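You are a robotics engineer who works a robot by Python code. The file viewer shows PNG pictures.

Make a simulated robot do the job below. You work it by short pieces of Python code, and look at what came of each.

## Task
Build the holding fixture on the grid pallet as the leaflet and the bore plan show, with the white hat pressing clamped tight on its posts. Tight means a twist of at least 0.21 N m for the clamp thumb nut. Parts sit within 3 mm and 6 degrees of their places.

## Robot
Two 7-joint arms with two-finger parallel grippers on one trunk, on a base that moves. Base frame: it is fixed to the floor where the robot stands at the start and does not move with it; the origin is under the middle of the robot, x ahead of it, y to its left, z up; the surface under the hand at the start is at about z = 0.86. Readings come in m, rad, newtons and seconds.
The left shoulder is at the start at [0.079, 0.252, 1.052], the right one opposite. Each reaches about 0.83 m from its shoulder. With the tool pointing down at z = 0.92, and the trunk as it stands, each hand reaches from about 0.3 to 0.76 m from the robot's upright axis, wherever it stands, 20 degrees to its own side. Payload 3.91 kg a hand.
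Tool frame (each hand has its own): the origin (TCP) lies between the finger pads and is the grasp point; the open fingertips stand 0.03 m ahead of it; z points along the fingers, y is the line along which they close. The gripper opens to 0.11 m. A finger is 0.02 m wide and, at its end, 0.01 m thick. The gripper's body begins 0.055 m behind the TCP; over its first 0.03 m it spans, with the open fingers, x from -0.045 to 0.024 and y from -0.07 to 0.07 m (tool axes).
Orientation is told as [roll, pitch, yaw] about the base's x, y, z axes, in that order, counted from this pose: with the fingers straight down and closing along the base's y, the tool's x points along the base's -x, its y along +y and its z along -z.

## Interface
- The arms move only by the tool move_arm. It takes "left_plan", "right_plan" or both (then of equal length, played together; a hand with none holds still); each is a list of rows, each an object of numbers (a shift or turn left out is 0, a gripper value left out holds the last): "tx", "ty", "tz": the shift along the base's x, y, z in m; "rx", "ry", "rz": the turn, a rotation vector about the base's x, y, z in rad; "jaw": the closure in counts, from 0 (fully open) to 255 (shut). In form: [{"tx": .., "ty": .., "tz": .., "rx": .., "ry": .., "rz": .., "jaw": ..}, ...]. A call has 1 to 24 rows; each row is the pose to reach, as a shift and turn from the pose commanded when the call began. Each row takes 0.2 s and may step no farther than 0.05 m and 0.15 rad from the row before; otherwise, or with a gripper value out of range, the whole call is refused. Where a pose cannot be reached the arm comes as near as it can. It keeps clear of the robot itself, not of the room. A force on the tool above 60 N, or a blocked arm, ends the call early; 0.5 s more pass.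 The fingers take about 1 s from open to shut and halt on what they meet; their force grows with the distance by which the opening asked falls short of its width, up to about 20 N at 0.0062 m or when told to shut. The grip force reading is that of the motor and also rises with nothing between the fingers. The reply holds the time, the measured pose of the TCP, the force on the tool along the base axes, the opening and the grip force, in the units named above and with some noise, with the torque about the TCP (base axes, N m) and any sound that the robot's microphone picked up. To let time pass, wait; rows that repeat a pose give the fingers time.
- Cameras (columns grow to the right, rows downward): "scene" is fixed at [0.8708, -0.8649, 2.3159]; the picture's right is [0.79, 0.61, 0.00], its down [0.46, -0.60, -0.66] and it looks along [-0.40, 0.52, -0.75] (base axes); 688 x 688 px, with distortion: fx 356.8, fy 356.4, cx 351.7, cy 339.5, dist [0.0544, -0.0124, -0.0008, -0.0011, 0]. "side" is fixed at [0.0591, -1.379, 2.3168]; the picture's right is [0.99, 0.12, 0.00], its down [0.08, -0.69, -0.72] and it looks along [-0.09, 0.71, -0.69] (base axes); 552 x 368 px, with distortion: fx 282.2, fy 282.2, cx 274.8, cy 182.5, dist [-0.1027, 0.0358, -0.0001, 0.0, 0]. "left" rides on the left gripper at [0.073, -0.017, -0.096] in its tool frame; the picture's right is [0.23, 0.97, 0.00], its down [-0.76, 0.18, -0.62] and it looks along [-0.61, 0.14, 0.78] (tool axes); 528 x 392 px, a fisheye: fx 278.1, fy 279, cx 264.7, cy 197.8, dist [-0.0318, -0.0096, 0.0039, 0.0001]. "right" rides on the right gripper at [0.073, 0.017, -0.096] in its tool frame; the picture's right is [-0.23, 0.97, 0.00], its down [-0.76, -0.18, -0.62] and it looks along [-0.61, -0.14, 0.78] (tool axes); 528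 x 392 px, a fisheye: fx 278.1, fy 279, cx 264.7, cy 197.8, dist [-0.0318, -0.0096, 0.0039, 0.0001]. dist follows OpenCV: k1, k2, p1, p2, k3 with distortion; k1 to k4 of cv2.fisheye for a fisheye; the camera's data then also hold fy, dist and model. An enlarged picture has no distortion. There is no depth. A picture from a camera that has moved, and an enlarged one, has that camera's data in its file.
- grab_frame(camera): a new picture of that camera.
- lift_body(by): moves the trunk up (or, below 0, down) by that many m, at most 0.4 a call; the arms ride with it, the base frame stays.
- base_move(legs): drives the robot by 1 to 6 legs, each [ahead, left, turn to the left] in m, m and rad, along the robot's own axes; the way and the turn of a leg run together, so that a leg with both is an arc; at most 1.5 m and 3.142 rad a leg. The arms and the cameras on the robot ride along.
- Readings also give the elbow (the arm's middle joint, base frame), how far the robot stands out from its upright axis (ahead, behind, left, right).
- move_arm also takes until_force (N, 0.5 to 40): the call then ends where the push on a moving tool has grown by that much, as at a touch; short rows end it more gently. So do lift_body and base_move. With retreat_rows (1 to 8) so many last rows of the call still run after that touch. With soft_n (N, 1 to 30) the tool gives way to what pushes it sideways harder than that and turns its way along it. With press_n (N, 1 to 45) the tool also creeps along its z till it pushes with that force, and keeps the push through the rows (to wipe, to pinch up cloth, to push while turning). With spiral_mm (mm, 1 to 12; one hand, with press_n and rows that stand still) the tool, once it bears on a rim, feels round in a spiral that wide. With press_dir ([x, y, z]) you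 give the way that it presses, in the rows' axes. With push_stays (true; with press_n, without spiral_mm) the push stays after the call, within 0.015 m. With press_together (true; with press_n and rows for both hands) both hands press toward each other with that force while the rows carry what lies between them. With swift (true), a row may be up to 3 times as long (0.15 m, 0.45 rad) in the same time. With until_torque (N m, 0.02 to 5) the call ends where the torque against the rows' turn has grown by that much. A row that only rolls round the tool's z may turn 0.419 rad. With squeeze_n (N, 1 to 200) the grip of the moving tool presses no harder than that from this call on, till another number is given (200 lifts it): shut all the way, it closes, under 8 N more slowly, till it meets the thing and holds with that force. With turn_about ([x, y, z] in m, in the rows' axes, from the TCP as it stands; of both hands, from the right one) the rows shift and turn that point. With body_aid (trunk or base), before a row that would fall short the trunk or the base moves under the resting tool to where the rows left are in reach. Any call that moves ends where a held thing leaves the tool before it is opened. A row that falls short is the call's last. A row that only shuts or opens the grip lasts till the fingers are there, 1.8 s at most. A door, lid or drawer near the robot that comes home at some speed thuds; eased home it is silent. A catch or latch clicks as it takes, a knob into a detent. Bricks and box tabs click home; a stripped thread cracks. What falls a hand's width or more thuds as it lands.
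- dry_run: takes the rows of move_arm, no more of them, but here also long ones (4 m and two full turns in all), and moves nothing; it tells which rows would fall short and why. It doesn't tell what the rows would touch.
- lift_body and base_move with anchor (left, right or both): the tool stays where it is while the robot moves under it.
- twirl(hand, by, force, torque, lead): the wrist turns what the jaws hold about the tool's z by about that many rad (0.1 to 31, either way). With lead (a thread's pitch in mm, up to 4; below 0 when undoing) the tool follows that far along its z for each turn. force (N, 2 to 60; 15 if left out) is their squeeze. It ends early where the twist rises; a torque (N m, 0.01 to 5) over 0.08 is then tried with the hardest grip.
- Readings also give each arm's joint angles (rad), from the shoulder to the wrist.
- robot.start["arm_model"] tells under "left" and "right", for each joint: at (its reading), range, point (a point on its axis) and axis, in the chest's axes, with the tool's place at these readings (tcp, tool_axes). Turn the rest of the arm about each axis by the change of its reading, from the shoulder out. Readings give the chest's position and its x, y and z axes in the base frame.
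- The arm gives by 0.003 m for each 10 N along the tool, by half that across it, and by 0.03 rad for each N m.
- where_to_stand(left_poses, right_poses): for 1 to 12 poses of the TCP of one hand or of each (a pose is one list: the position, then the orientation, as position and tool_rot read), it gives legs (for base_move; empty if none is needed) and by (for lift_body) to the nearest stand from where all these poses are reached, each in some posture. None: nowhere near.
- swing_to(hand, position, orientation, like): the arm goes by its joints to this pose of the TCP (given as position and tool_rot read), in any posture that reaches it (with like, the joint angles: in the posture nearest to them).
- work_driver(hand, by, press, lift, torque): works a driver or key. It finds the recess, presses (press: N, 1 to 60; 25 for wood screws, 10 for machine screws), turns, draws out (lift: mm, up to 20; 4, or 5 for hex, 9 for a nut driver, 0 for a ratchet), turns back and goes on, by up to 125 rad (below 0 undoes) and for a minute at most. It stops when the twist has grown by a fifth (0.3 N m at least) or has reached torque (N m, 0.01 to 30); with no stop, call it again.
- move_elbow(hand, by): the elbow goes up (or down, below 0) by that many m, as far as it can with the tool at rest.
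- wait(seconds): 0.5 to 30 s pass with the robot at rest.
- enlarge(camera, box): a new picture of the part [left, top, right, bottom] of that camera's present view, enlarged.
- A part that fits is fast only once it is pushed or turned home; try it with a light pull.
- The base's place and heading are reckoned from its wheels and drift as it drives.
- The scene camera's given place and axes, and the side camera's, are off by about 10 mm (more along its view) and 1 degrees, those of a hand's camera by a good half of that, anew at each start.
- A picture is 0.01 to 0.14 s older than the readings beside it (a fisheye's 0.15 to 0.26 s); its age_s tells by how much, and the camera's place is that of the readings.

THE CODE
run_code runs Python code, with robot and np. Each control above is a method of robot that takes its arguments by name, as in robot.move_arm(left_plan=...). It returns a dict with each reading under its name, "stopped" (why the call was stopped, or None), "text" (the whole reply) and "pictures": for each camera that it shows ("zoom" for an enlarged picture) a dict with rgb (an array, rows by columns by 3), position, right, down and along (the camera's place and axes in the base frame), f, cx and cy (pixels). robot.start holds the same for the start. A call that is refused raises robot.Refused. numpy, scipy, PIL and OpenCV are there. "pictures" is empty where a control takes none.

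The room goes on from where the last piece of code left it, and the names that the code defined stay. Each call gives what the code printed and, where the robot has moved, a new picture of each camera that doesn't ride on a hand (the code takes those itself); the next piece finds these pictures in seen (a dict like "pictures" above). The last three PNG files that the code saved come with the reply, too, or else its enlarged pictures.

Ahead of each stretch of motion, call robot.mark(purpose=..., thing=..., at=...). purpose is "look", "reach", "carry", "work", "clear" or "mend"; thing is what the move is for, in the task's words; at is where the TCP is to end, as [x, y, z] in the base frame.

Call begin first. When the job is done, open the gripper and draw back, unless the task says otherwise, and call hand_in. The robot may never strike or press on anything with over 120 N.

Request:
begin()

```text
The code runs in /workdir/runs/start0.
time: 0.0
left_position: [0.4621, 0.3121, 1.1574]
left_tool_rot: [0.0, -0.002, 0.004]
left_wrist_force: [0.7, 0.0, 0.1]
left_ft_torque: [-0.04, -0.02, -0.01]
left_finger_gap: 0.1098
left_gripper_force: 0.0
left_joint angles: [0.131, 2.372, 0.864, 1.614, 2.3, -1.744, 0.625]
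left_elbow: [0.2055, 0.4674, 1.275]
right_position: [0.4308, -0.0312, 1.2304]
right_tool_rot: [-0.001, -0.002, 0.0]
right_wrist_force: [0.4, -0.2, -0.7]
right_ft_torque: [0.03, 0.0, -0.01]
right_finger_gap: 0.11
right_gripper_force: 0.1
right_joint angles: [2.855, 0.178, -1.414, 1.248, -0.941, 2.011, -1.871]
right_elbow: [0.3279, -0.2815, 1.2729]
trunk travel left (down, up): [-0.314, 0.2]
robot x, y, heading: [-0.0024, -0.0006, 0.002]
stands out: [0.513, 0.313, 0.548, 0.353]
chest position: [0.0608, 0.0009, 1.0631]
chest axes: [[0.8401, 0.0, -0.5424], [0.0, 1.0, 0.0], [0.5424, 0.0, 0.8401]]
at 0 s; pictures: scene, side
```

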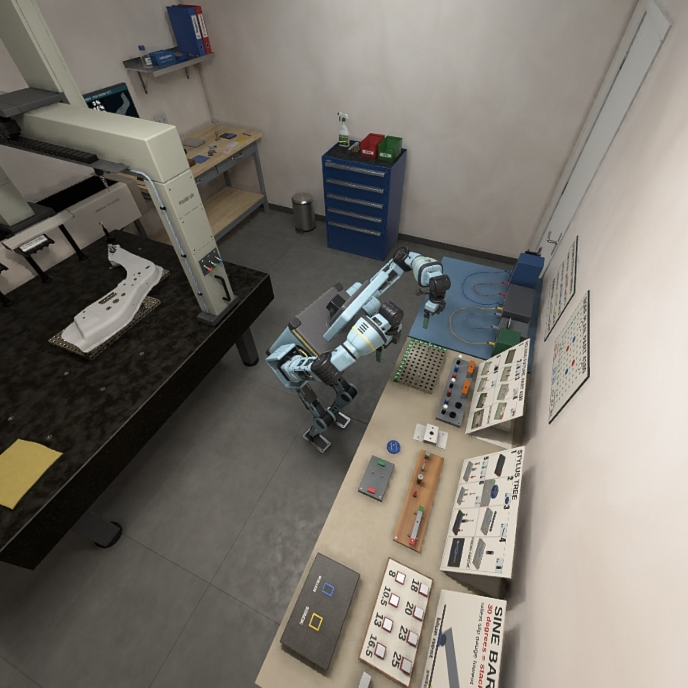

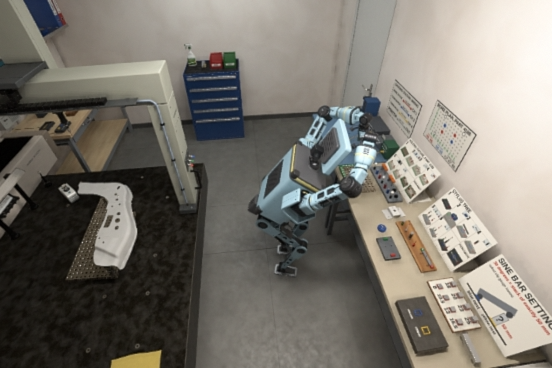

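```python
from PIL import Image
import cv2, json
def save(p,name,scale=1):
    im=Image.fromarray(np.asarray(p['rgb']).astype(np.uint8))
    if scale!=1: im=im.resize((int(im.width*scale),int(im.height*scale)),Image.LANCZOS)
    im.save(name)
print(robot.start.keys())
print(robot.start['arm_model'])
r=robot.enlarge(camera='scene',box=[380,320,540,480]); save(r['pictures']['zoom'],'z1.png'); print(r['text']); print({k:v for k,v in r['pictures']['zoom'].items() if k!='rgb'}, r['pictures']['zoom']['rgb'].shape)
r=robot.grab_frame(camera='left'); save(r['pictures']['left'],'l.png',2);print(r['text'])
r=robot.grab_frame(camera='right'); save(r['pictures']['right'],'r.png',2);print({k:v for k,v in r['pictures']['right'].items() if k!='rgb'})
```

```text
dict_keys(['stopped', 'text', 'time', 'left_position', 'left_tool_rot', 'left_wrist_force', 'left_ft_torque', 'left_finger_gap', 'left_gripper_force', 'left_joint angles', 'left_elbow', 'right_position', 'right_tool_rot', 'right_wrist_force', 'right_ft_torque', 'right_finger_gap', 'right_gripper_force', 'right_joint angles', 'right_elbow', 'trunk travel left (down, up)', 'robot x, y, heading', 'stands out', 'chest position', 'chest axes', 'pictures', 'arm_model'])
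{'left': {'at': [0.13142, 2.37243, 0.86341, 1.61356, 2.30087, -1.74306, 0.62465], 'range': [[-1.15192, 2.96706], [-0.40143, 2.56563], [-2.56563, 2.56563], [0.03491, 2.51327], [-2.86234, 2.86234], [-2.00713, 2.00713], [-3.00197, 3.00197]], 'point': [[0.02, 0.182, 0.0], [0.02, 0.252, 0.0], [0.0106, 0.3214, 0.0711], [0.0059, 0.4671, 0.2553], [0.0607, 0.4307, 0.3343], [0.1816, 0.3105, 0.4551], [0.2114, 0.3105, 0.4089]], 'axis': [[0.0, -1.0, 0.0], [0.9914, 0.0, 0.131], [0.0941, -0.6955, -0.7123], [0.8127, 0.4669, -0.3485], [-0.5785, 0.5753, -0.5782], [-0.4902, -0.8118, -0.3173], [-0.5432, -0.0002, 0.8396]], 'slides': [False, False, False, False, False, False, False], 'tcp': [0.2848, 0.3105, 0.2956], 'tool_axes': [[-0.8396, -0.0011, -0.5432], [-0.001, 1.0, -0.0004], [0.5432, 0.0002, -0.8396]]}, 'right': {'at': [2.85466, 0.1782, -1.41302, 1.24721, -0.94038, 2.00992, -1.87047], 'range': [[-1.15192, 2.96706], [-0.40143, 2.56563], [-2.56563, 2.56563], [0.03491, 2.51327], [-2.86234, 2.86234], [-2.00713, 2.00713], [-3.00197, 3.00197]], 'point': [[0.02, -0.182, 0.0], [0.02, -0.252, 0.0], [0.0478, -0.2697, 0.0942], [0.1097, -0.2818, 0.3205], [0.1178, -0.2111, 0.3946], [0.1163, -0.0304, 0.4994], [0.1462, -0.0304, 0.4532]], 'axis': [[0.0, -1.0, 0.0], [0.9591, 0.0, -0.283], [0.2785, -0.1773, 0.9439], [-0.9551, -0.1546, 0.2528], [-0.0073, 0.8651, 0.5015], [-0.8023, 0.2943, -0.5193], [0.5434, -0.0002, -0.8395]], 'slides': [False, False, False, False, False, False, False], 'tcp': [0.2195, -0.0304, 0.3399], 'tool_axes': [[-0.8395, -0.0009, -0.5434], [-0.0006, 1.0, -0.0006], [0.5434, -0.0002, -0.8395]]}}
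4.32 times; it has an f, cx and cy of its own
{'position': array([ 0.8708, -0.8649,  2.3159]), 'right': array([0.7905, 0.6124, 0.    ]), 'down': array([ 0.4621, -0.5965, -0.6562]), 'along': array([-0.4019,  0.5187, -0.7546]), 'f': 1542.2, 'cx': -118.9, 'cy': 84.4, 'age_s': 0.025} (688, 688, 3)
taken
{'position': array([ 0.3586, -0.0135,  1.324 ]), 'right': array([2.258e-01, 9.741e-01, 7.000e-04]), 'down': array([ 0.7607, -0.1767,  0.6245]), 'along': array([ 0.6085, -0.1405, -0.781 ]), 'f': 278.1, 'cx': 264.7, 'cy': 197.8, 'fy': 279.0, 'dist': array([-0.0318, -0.0096,  0.0039,  0.0001]), 'model': 'fisheye', 'age_s': 0.189}
at 0 s; pictures: z1.png, l.png, r.png
```

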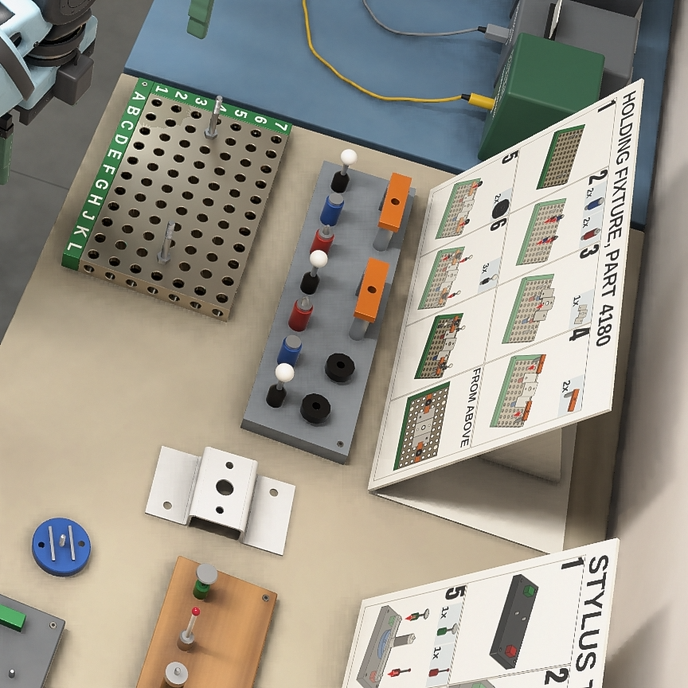

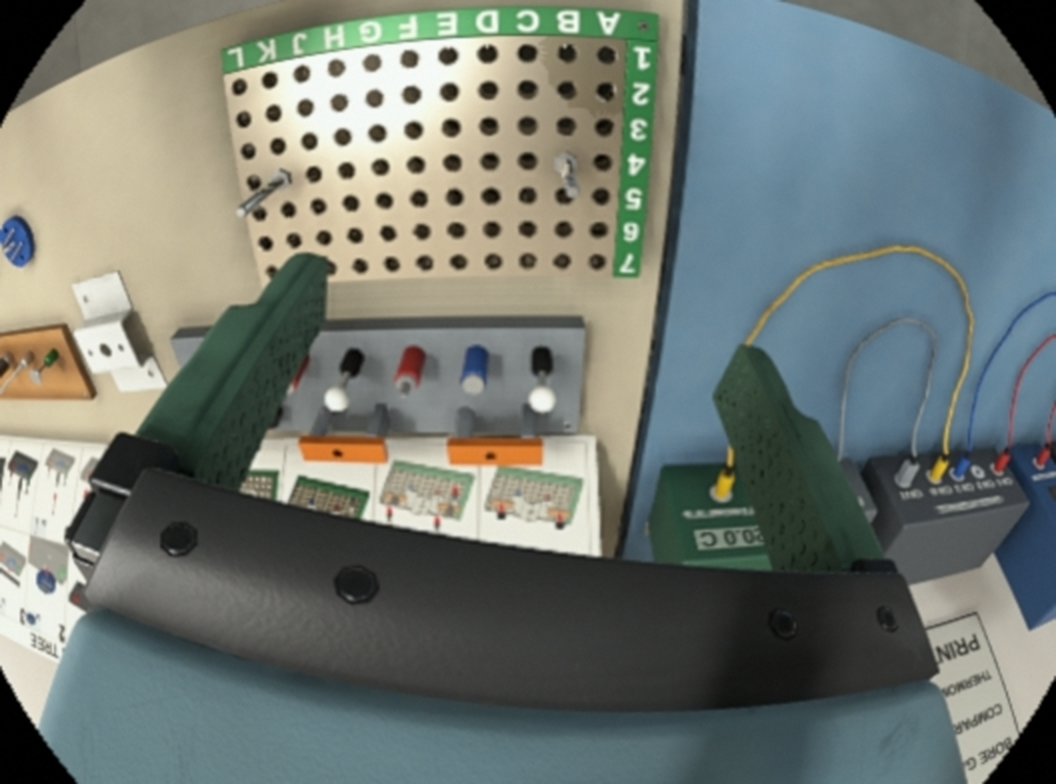

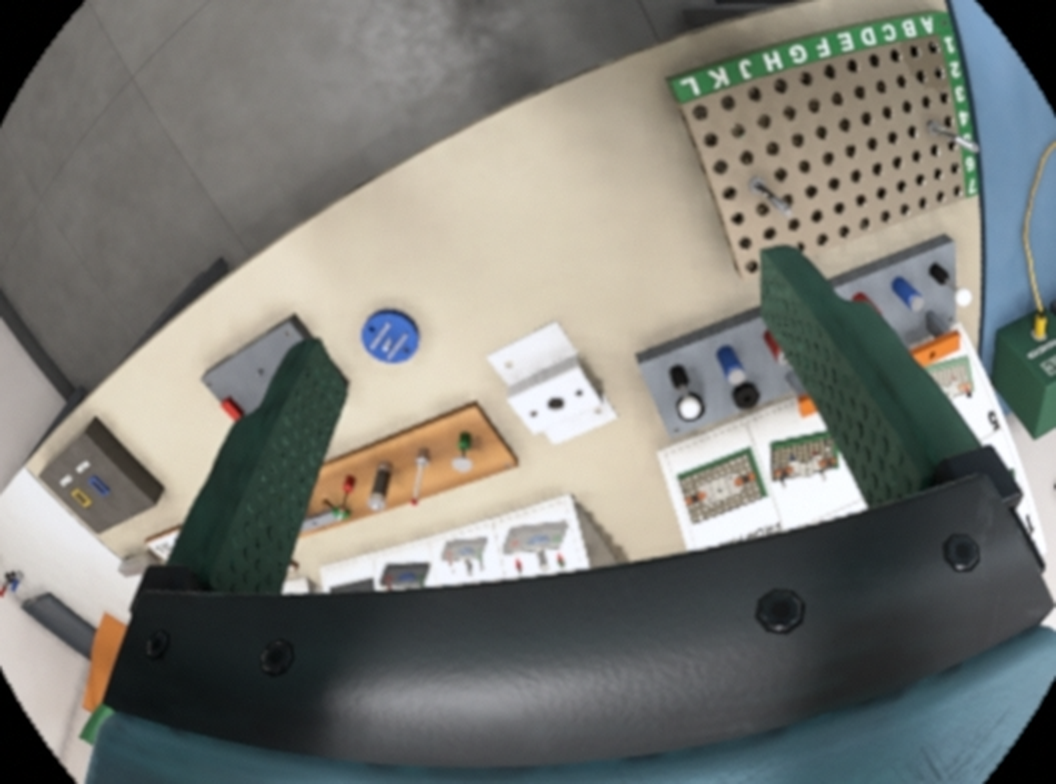

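```python
def zoom(cam,box,name=None,rot=0,scale=1):
    r=robot.enlarge(camera=cam,box=box); p=r['pictures']['zoom']
    if name:
        im=Image.fromarray(np.asarray(p['rgb']).astype(np.uint8))
        if scale!=1: im=im.resize((int(im.width*scale),int(im.height*scale)),Image.LANCZOS)
        if rot: im=im.rotate(rot,expand=True,resample=Image.BICUBIC)
        im.save(name)
    return p
a=zoom('scene',[450,332,560,442],'z1.png',90,1.6)
b=zoom('scene',[500,285,640,425],'z2.png',90,1.5)
c=zoom('side',[400,92,520,172],'z3.png',0,2)
```

```text
at 0 s; pictures: z1.png, z2.png, z3.png
```

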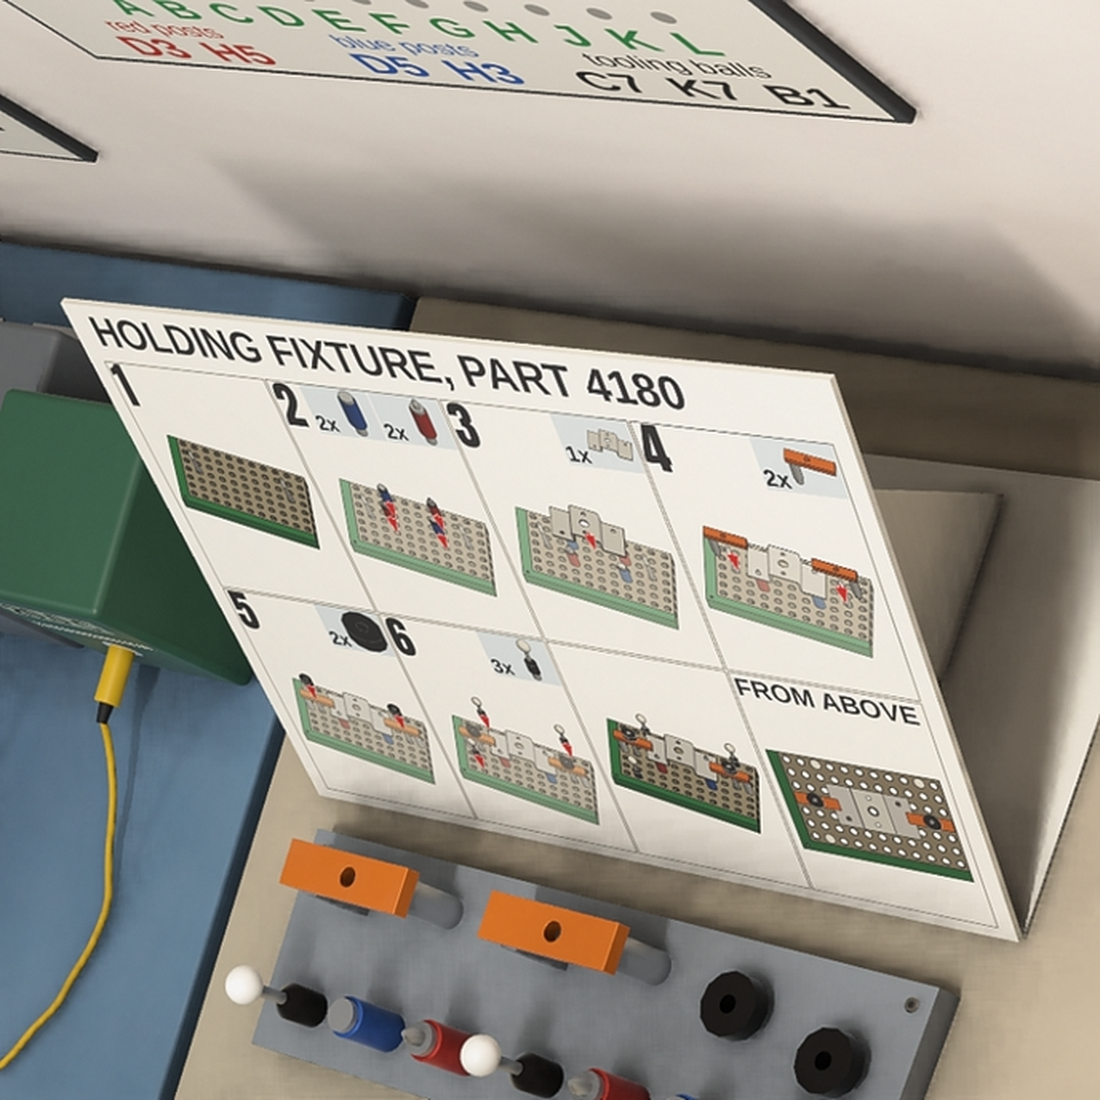

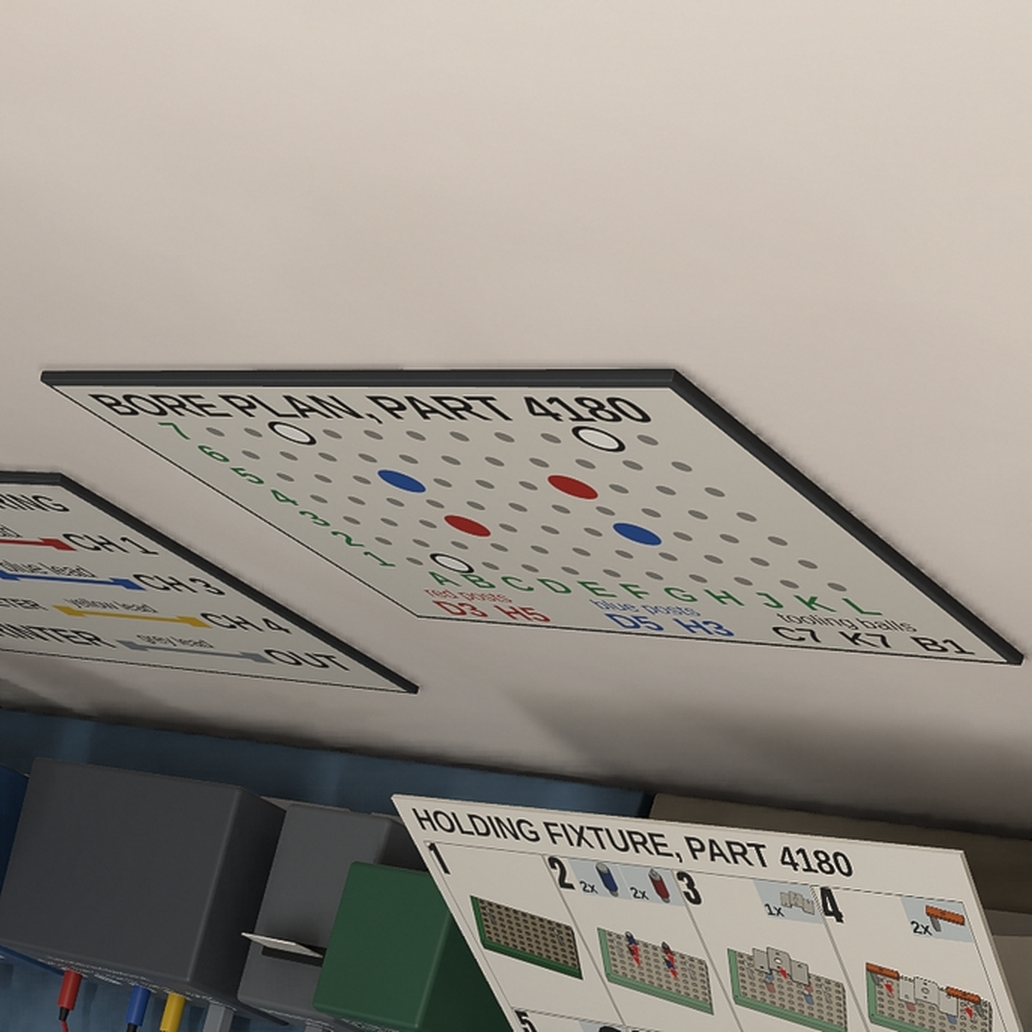

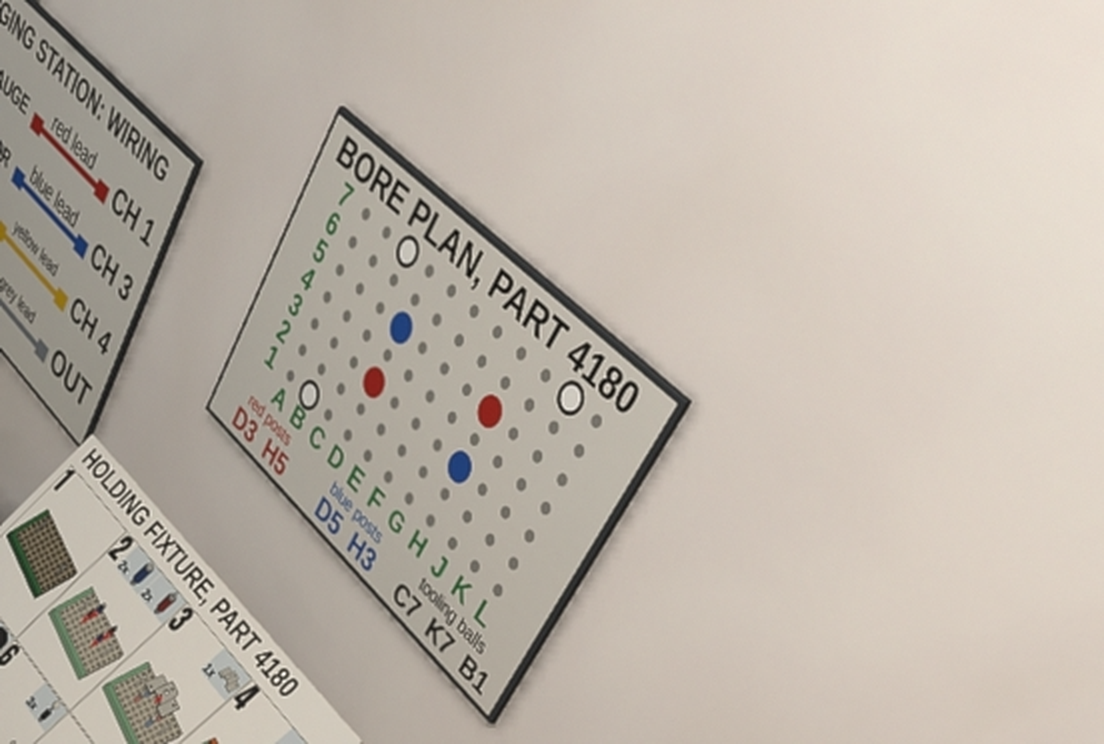

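```python
a=zoom('left',[170,215,300,285],'z1.png',180,2)
b=zoom('right',[330,195,430,275],'z2.png',180,2)
c=zoom('left',[140,150,300,240],'z3.png',180,2)
print(a['rgb'].shape,b['rgb'].shape,c['rgb'].shape)
print({k:v for k,v in c.items() if k!='rgb'})
```

```text
(528, 528, 3) (528, 528, 3) (528, 528, 3)
{'position': array([0.3876, 0.2949, 1.2519]), 'right': array([-2.287e-01,  9.735e-01, -8.000e-04]), 'down': array([0.7618, 0.1794, 0.6224]), 'along': array([ 0.6061,  0.1417, -0.7827]), 'f': 852.1, 'cx': 417.9, 'cy': 273.3, 'age_s': 0.224}
at 0 s; pictures: z1.png, z2.png, z3.png
```

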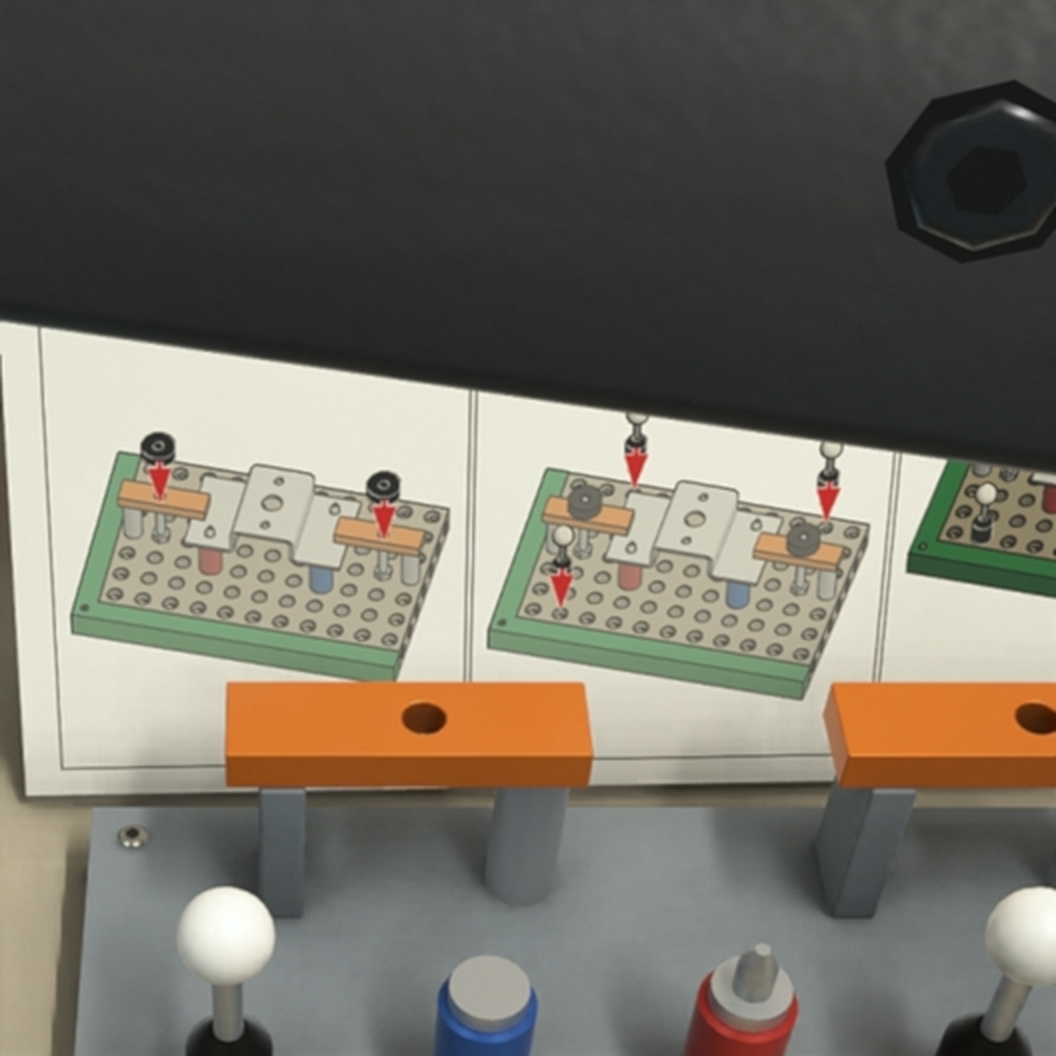

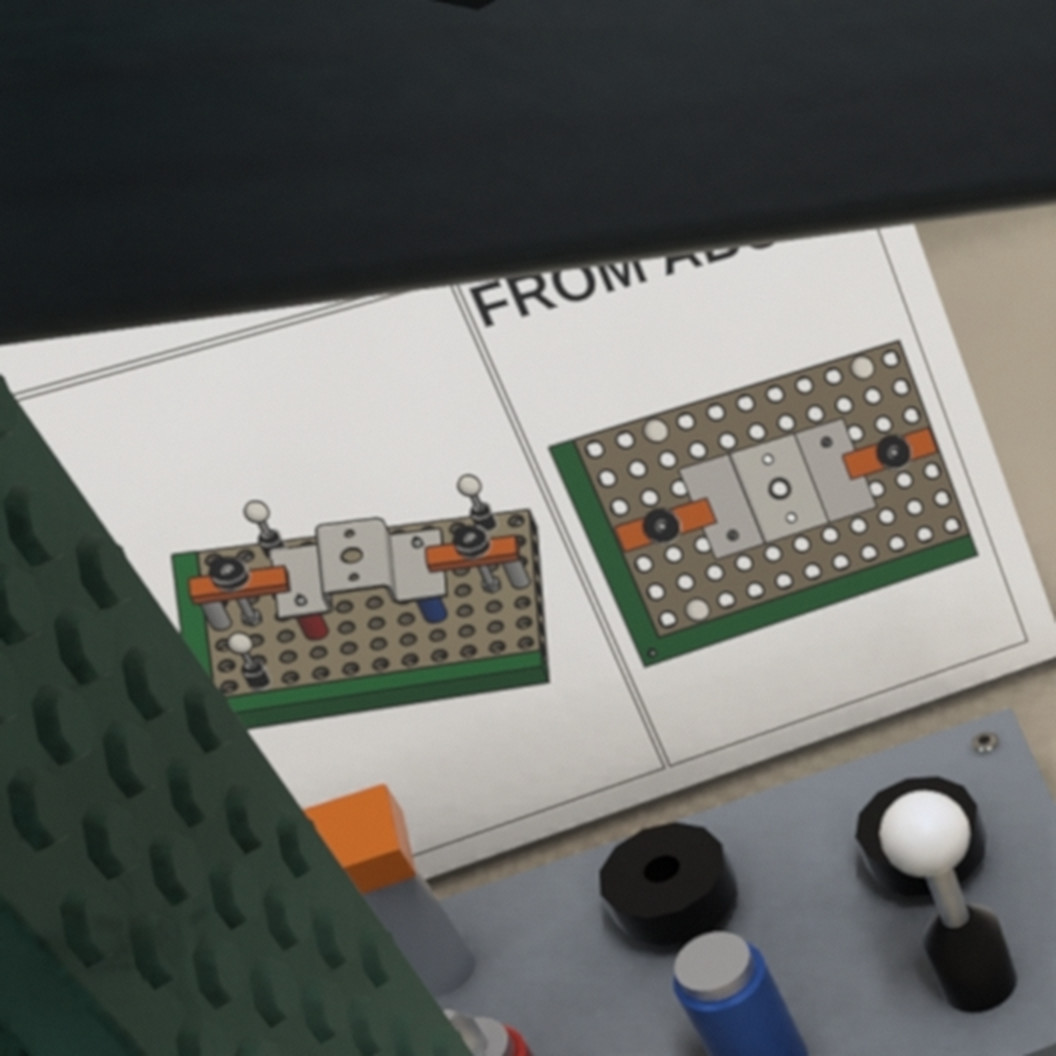

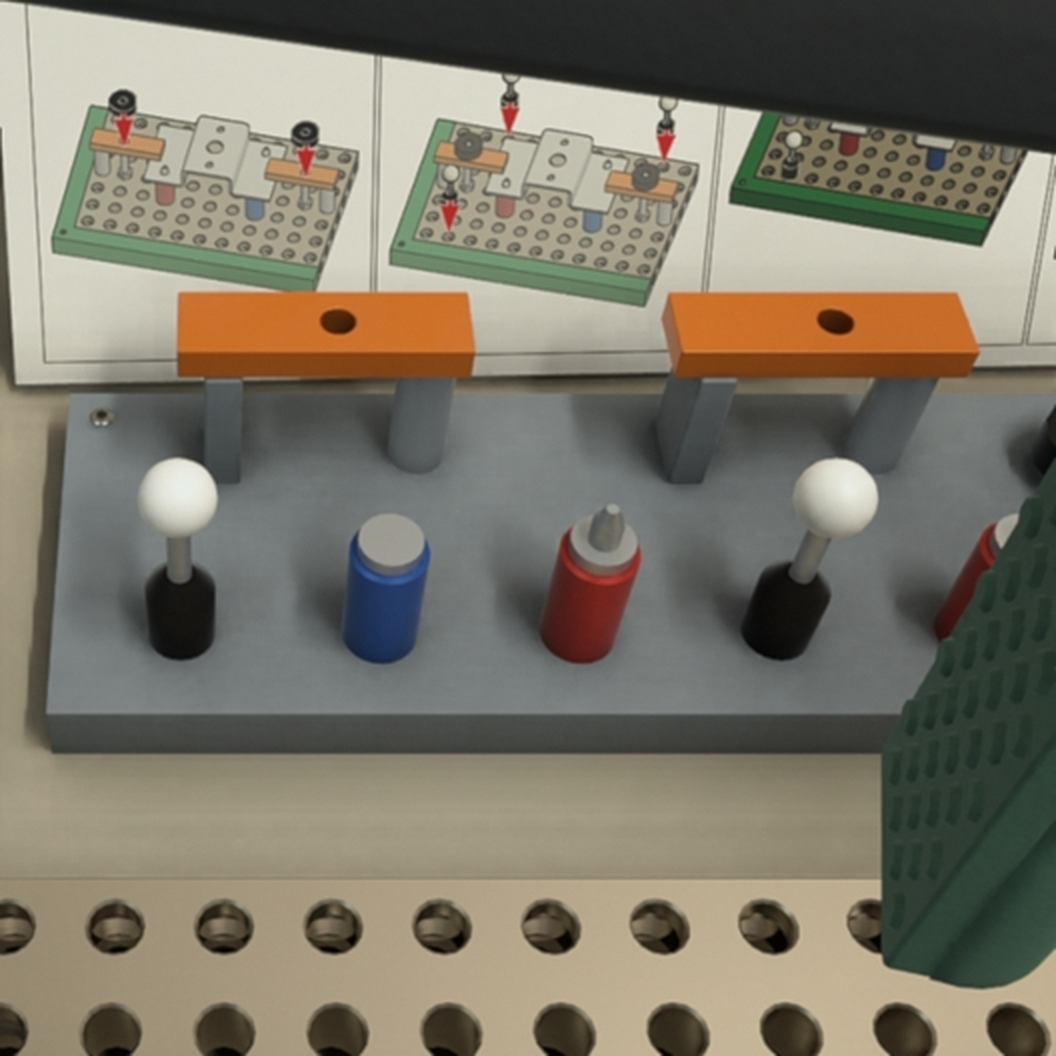

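```python
S0={}
S0['Lp']=zoom('left',[105,0,335,150],'z1.png',0,2)
S0['Rp']=zoom('right',[330,0,495,150],'z2.png',0,2)
S0['Sp']=zoom('scene',[382,326,492,436],'z3.png',0,1.5)
for k,p in S0.items(): print(k,p['rgb'].shape,{a:v for a,v in p.items() if a!='rgb'})
```

```text
Lp (528, 528, 3) {'position': array([0.3876, 0.2949, 1.2519]), 'right': array([-2.287e-01,  9.735e-01, -8.000e-04]), 'down': array([0.7618, 0.1794, 0.6224]), 'along': array([ 0.6061,  0.1417, -0.7827]), 'f': 442.4, 'cx': 384.0, 'cy': 539.6, 'age_s': 0.224}
Rp (528, 528, 3) {'position': array([ 0.3586, -0.0135,  1.324 ]), 'right': array([2.258e-01, 9.741e-01, 7.000e-04]), 'down': array([ 0.7607, -0.1767,  0.6245]), 'along': array([ 0.6085, -0.1405, -0.781 ]), 'f': 268.3, 'cx': -47.7, 'cy': 575.2, 'age_s': 0.189}
Sp (688, 688, 3) {'position': array([ 0.8708, -0.8649,  2.3159]), 'right': array([0.7905, 0.6124, 0.    ]), 'down': array([ 0.4621, -0.5965, -0.6562]), 'along': array([-0.4019,  0.5187, -0.7546]), 'f': 2234.8, 'cx': -187.2, 'cy': 84.6, 'age_s': 0.025}
at 0 s; pictures: z1.png, z2.png, z3.png
```

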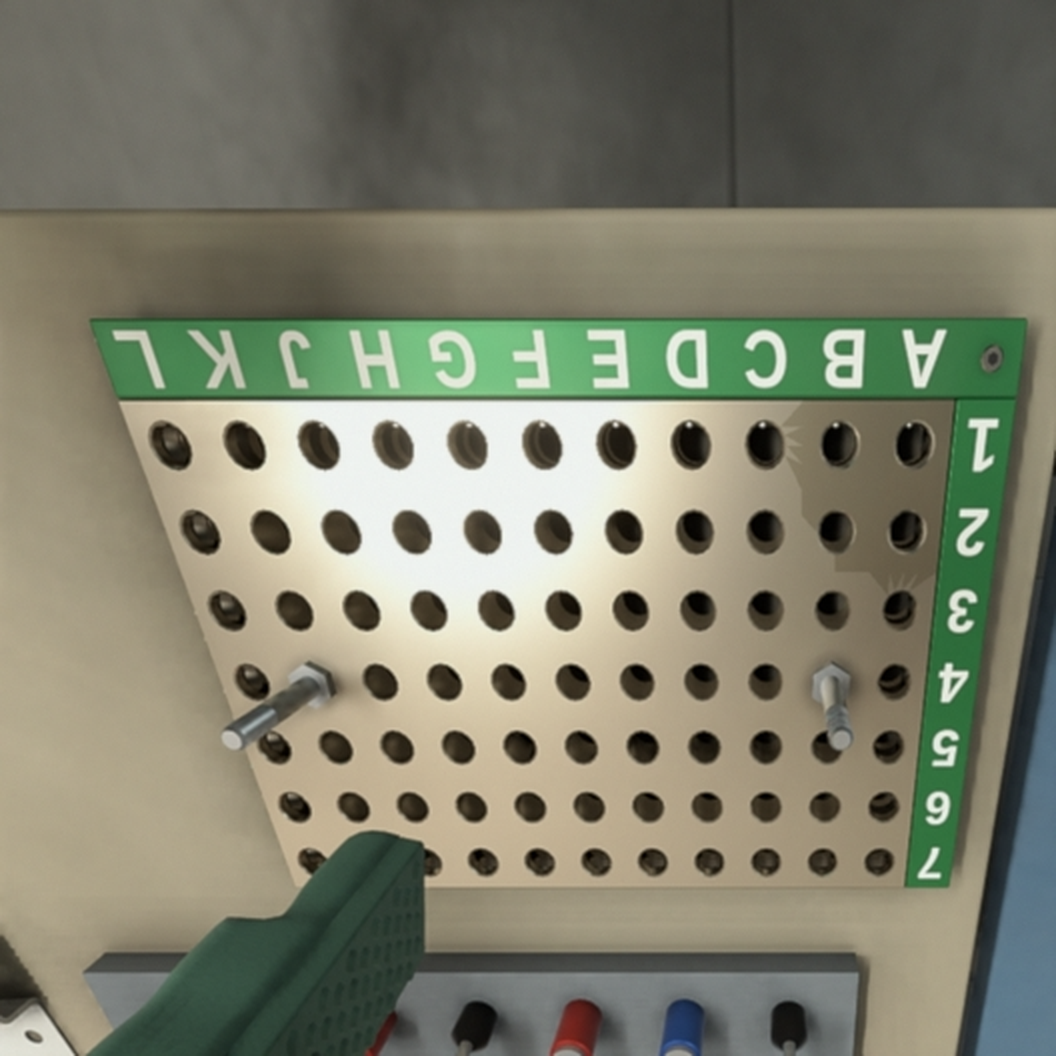

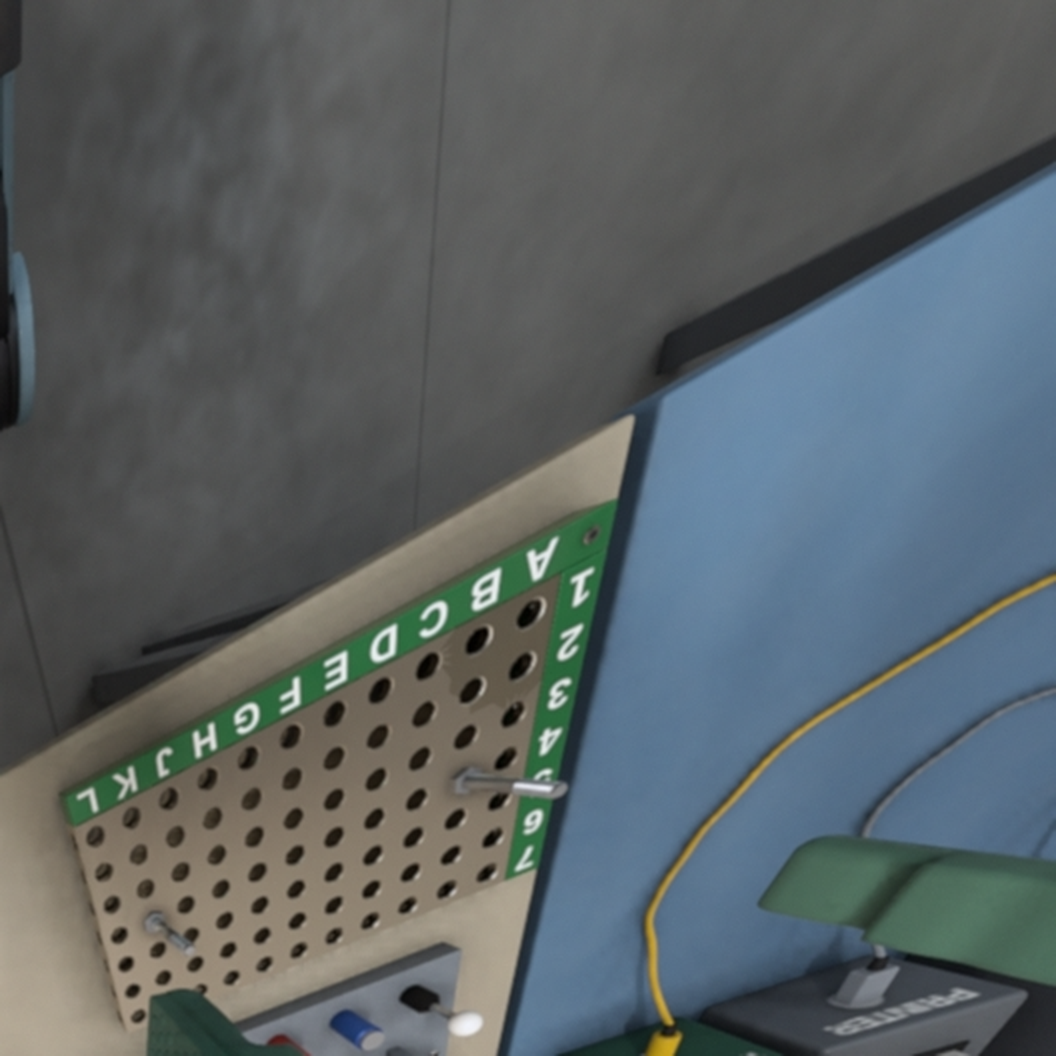

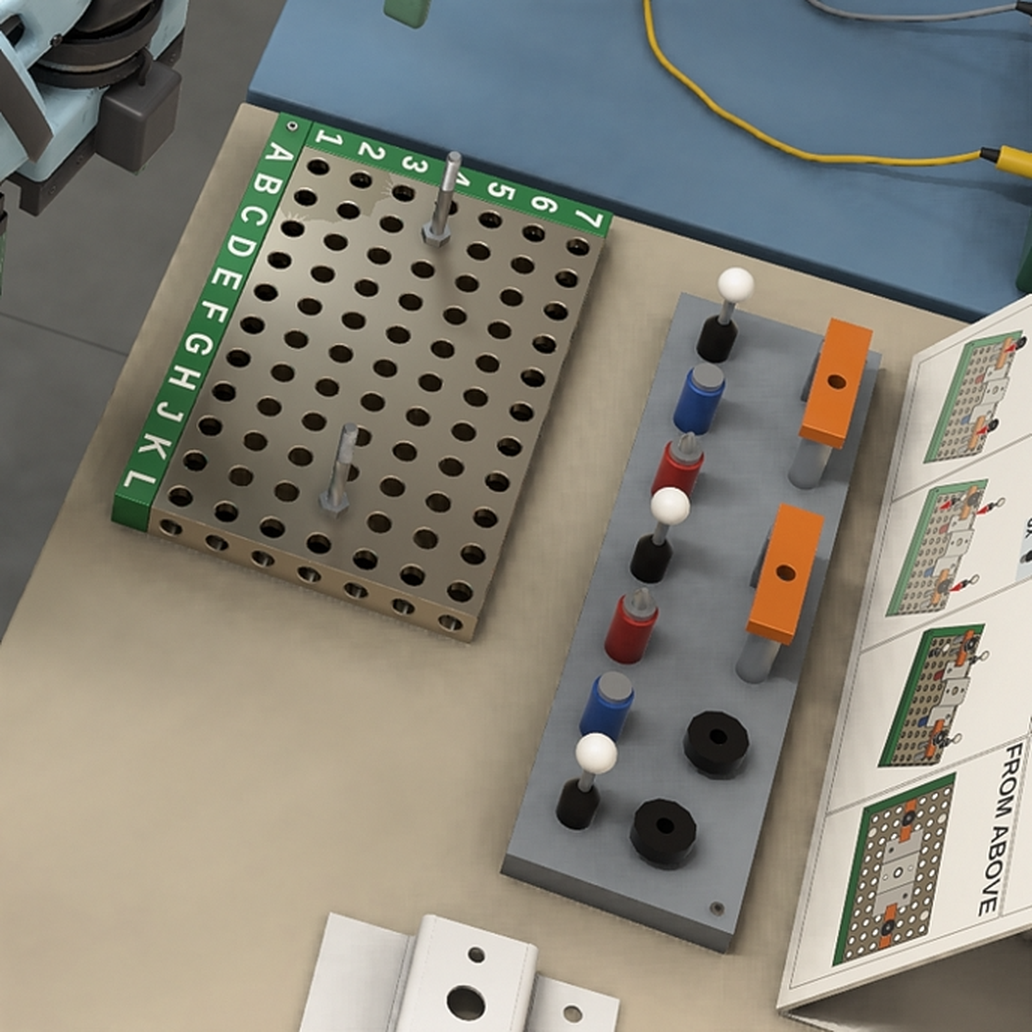

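```python
from scipy.optimize import least_squares
from scipy.spatial.transform import Rotation as Rot
from scipy import ndimage as ndi
np.set_printoptions(precision=4,suppress=True,linewidth=150)
def camR(p):
    M=np.array([p['right'],p['down'],p['along']],float).T
    u,s,vt=np.linalg.svd(M); return u@vt
def proj(p,X,R=None,t=None):
    R=camR(p) if R is None else R; t=np.array(p['position']) if t is None else t
    Y=(np.atleast_2d(X)-t)@R
    return np.c_[p['f']*Y[:,0]/Y[:,2]+p['cx'],p['f']*Y[:,1]/Y[:,2]+p['cy']]
def ray(p,uv,R=None):
    R=camR(p) if R is None else R
    d=R@np.array([(uv[0]-p['cx'])/p['f'],(uv[1]-p['cy'])/p['f'],1.]); return d/np.linalg.norm(d)
def onz(p,uv,z,R=None,t=None):
    t=np.array(p['position']) if t is None else t
    d=ray(p,uv,R); return t+d*(z-t[2])/d[2]
def tri(rays):
    A=np.zeros((3,3));b=np.zeros(3)
    for o,d in rays:
        M=np.eye(3)-np.outer(d,d);A+=M;b+=M@o
    X=np.linalg.solve(A,b)
    return X,[np.linalg.norm(np.cross(X-o,d)) for o,d in rays]
def gray(p): return np.asarray(p['rgb']).astype(float).mean(2)
def Hap(H,P):
    Q=np.c_[P,np.ones(len(P))]@H.T; return Q[:,:2]/Q[:,2:]
def fit_hole(g,H,c,r0=0.24,span=0.13):
    th=np.linspace(0,2*np.pi,48,endpoint=False); rs=np.linspace(r0-span,r0+span,41)
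    c=np.array(c,float)
    for it in range(2):
        P=c+(rs[None,:,None]*np.stack([np.cos(th),np.sin(th)],1)[:,None,:])
        uv=Hap(H,P.reshape(-1,2))
        if uv.min()<1 or uv[:,0].max()>g.shape[1]-2 or uv[:,1].max()>g.shape[0]-2: return None
        v=ndi.map_coordinates(g,[uv[:,1],uv[:,0]],order=1).reshape(len(th),-1)
        d=ndi.gaussian_filter1d(v,2,axis=1,order=1)
        k=d[:,3:-3].argmax(1)+3; w=d[np.arange(len(th)),k]
        E=c+rs[k][:,None]*np.stack([np.cos(th),np.sin(th)],1)
        s=least_squares(lambda x:np.linalg.norm(E-x[:2],axis=1)-x[2],[*c,r0],loss='cauchy',f_scale=0.006)
        c=s.x[:2]
    res=np.abs(np.linalg.norm(E-c,axis=1)-s.x[2])
    return c,s.x[2],np.mean(res<0.015),np.median(w)
def fit_grid(p,H,skip=((1,3),(9,3)),minq=0.8):
    g=gray(p)
    for it in range(2):
        G=[];U=[];Rr=[]
        for i in range(11):
            for j in range(7):
                if (i,j) in skip: continue
                o=fit_hole(g,H,(i,j))
                if o is None or o[2]<minq or np.linalg.norm(o[0]-(i,j))>0.15 or abs(o[1]-0.245)>0.03: continue
                G.append((i,j));U.append(Hap(H,o[0][None])[0]);Rr.append(o[1])
        G=np.array(G,float);U=np.array(U)
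        H,_=cv2.findHomography(G,U,0)
    return G,U,H,np.median(Rr),np.sqrt(np.mean((Hap(H,G)-U)**2))
init={'Lp':([(0,0),(10,0),(0,6),(10,5)],np.array([(913,444),(170,445),(878,862),(293,806)])/2),
'Rp':([(0,0),(10,0),(0,6),(10,6)],np.array([(530,612),(95,836),(487,873),(139,1016)])/2),
'Sp':([(0,0),(10,0),(0,6),(10,6)],np.array([(317,166),(180,496),(577,246),(460,591)])/1.5)}
GR={}
for k,(G,U) in init.items():
    H,_=cv2.findHomography(np.array(G,float),U)
    GR[k]=fit_grid(S0[k],H); print(k,len(GR[k][0]),GR[k][3:])
for ij in [(0,0),(10,0),(0,6),(10,6),(5,3)]:
    rs=[(np.array(S0[k]['position']),ray(S0[k],Hap(GR[k][2],np.array([ij],float))[0])) for k in ['Lp','Rp']]
    print(ij,tri(rs))
```

```text
Lp 68 (np.float64(0.2604335726486964), np.float64(0.09623400081540108))
Rp 21 (np.float64(0.2329011048776574), np.float64(0.0752556137721765))
Sp 64 (np.float64(0.24709931717003353), np.float64(0.08193679664013424))
(0, 0) (array([0.3931, 0.3455, 0.8922]), [np.float64(0.0009313730309229214), np.float64(0.000931373030923)])
(10, 0) (array([0.4512, 0.1034, 0.8875]), [np.float64(0.000129977356906991), np.float64(0.00012997735690702022)])
(0, 6) (array([0.5372, 0.3788, 0.8929]), [np.float64(4.270908171210748e-05), np.float64(4.270908171223253e-05)])
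(10, 6) (array([0.5963, 0.1385, 0.8889]), [np.float64(0.000566398341967636), np.float64(0.0005663983419677324)])
(5, 3) (array([0.4945, 0.2423, 0.8904]), [np.float64(2.759521123214526e-05), np.float64(2.7595211232156155e-05)])
at 0 s; pictures: none, as the robot has not moved
```

```python
PITCH=0.025
def g2p(G): G=np.atleast_2d(np.array(G,float)); return np.c_[G[:,1]*PITCH,-G[:,0]*PITCH,np.zeros(len(G))]
def Rz(a): return Rot.from_rotvec([0,0,a]).as_matrix()
PAL0=np.array([0.393,0.3455,0.889]);YAW0=np.radians(13.4)
def pnp(ps,GUs):
    p=ps[0]
    R0=Rz(-YAW0)@camR(p); t0=Rz(-YAW0)@(np.array(p['position'])-PAL0)
    def f(x):
        R=Rot.from_rotvec(x[:3]).as_matrix()@R0
        return np.concatenate([(proj(q,g2p(G),R,t0+x[3:])-U).ravel() for q,(G,U) in zip(ps,GUs)])
    s=least_squares(f,np.zeros(6),loss='soft_l1',f_scale=0.3)
    R=Rot.from_rotvec(s.x[:3]).as_matrix()@R0;t=t0+s.x[3:]
    return R,t,np.sqrt(np.mean(s.fun**2))
CP={}
for k in GR:
    R,t,e=pnp([S0[k]],[GR[k][:2]]); CP[k[0]]=(R,t)
    Rbp=camR(S0[k])@R.T; o=S0[k]['position']-Rbp@t
    print(k,e,'centre',o+Rbp@g2p((5,3))[0],np.degrees(Rot.from_matrix(Rbp).as_euler('xyz')))
S0['Lt']=zoom('left',[140,150,300,240])
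S0['Rt']=zoom('right',[312,140,412,225],'z1.png',0,2)
S0['Rh']=zoom('right',[235,150,320,230],'z2.png',0,2)
S0['Sh']=zoom('scene',[405,385,475,455],'z3.png',0,1.5)
```

```text
Lp 0.10315273948213512 centre [0.4958 0.2417 0.8859] [-0.0484  0.2662 13.2489]
Rp 0.08105519316714649 centre [0.4941 0.2415 0.8915] [ 0.042   0.2326 13.4161]
Sp 0.08309274023960159 centre [0.4867 0.2188 0.8617] [-0.6387 -0.4355 14.3389]
at 0 s; pictures: z1.png, z2.png, z3.png
```

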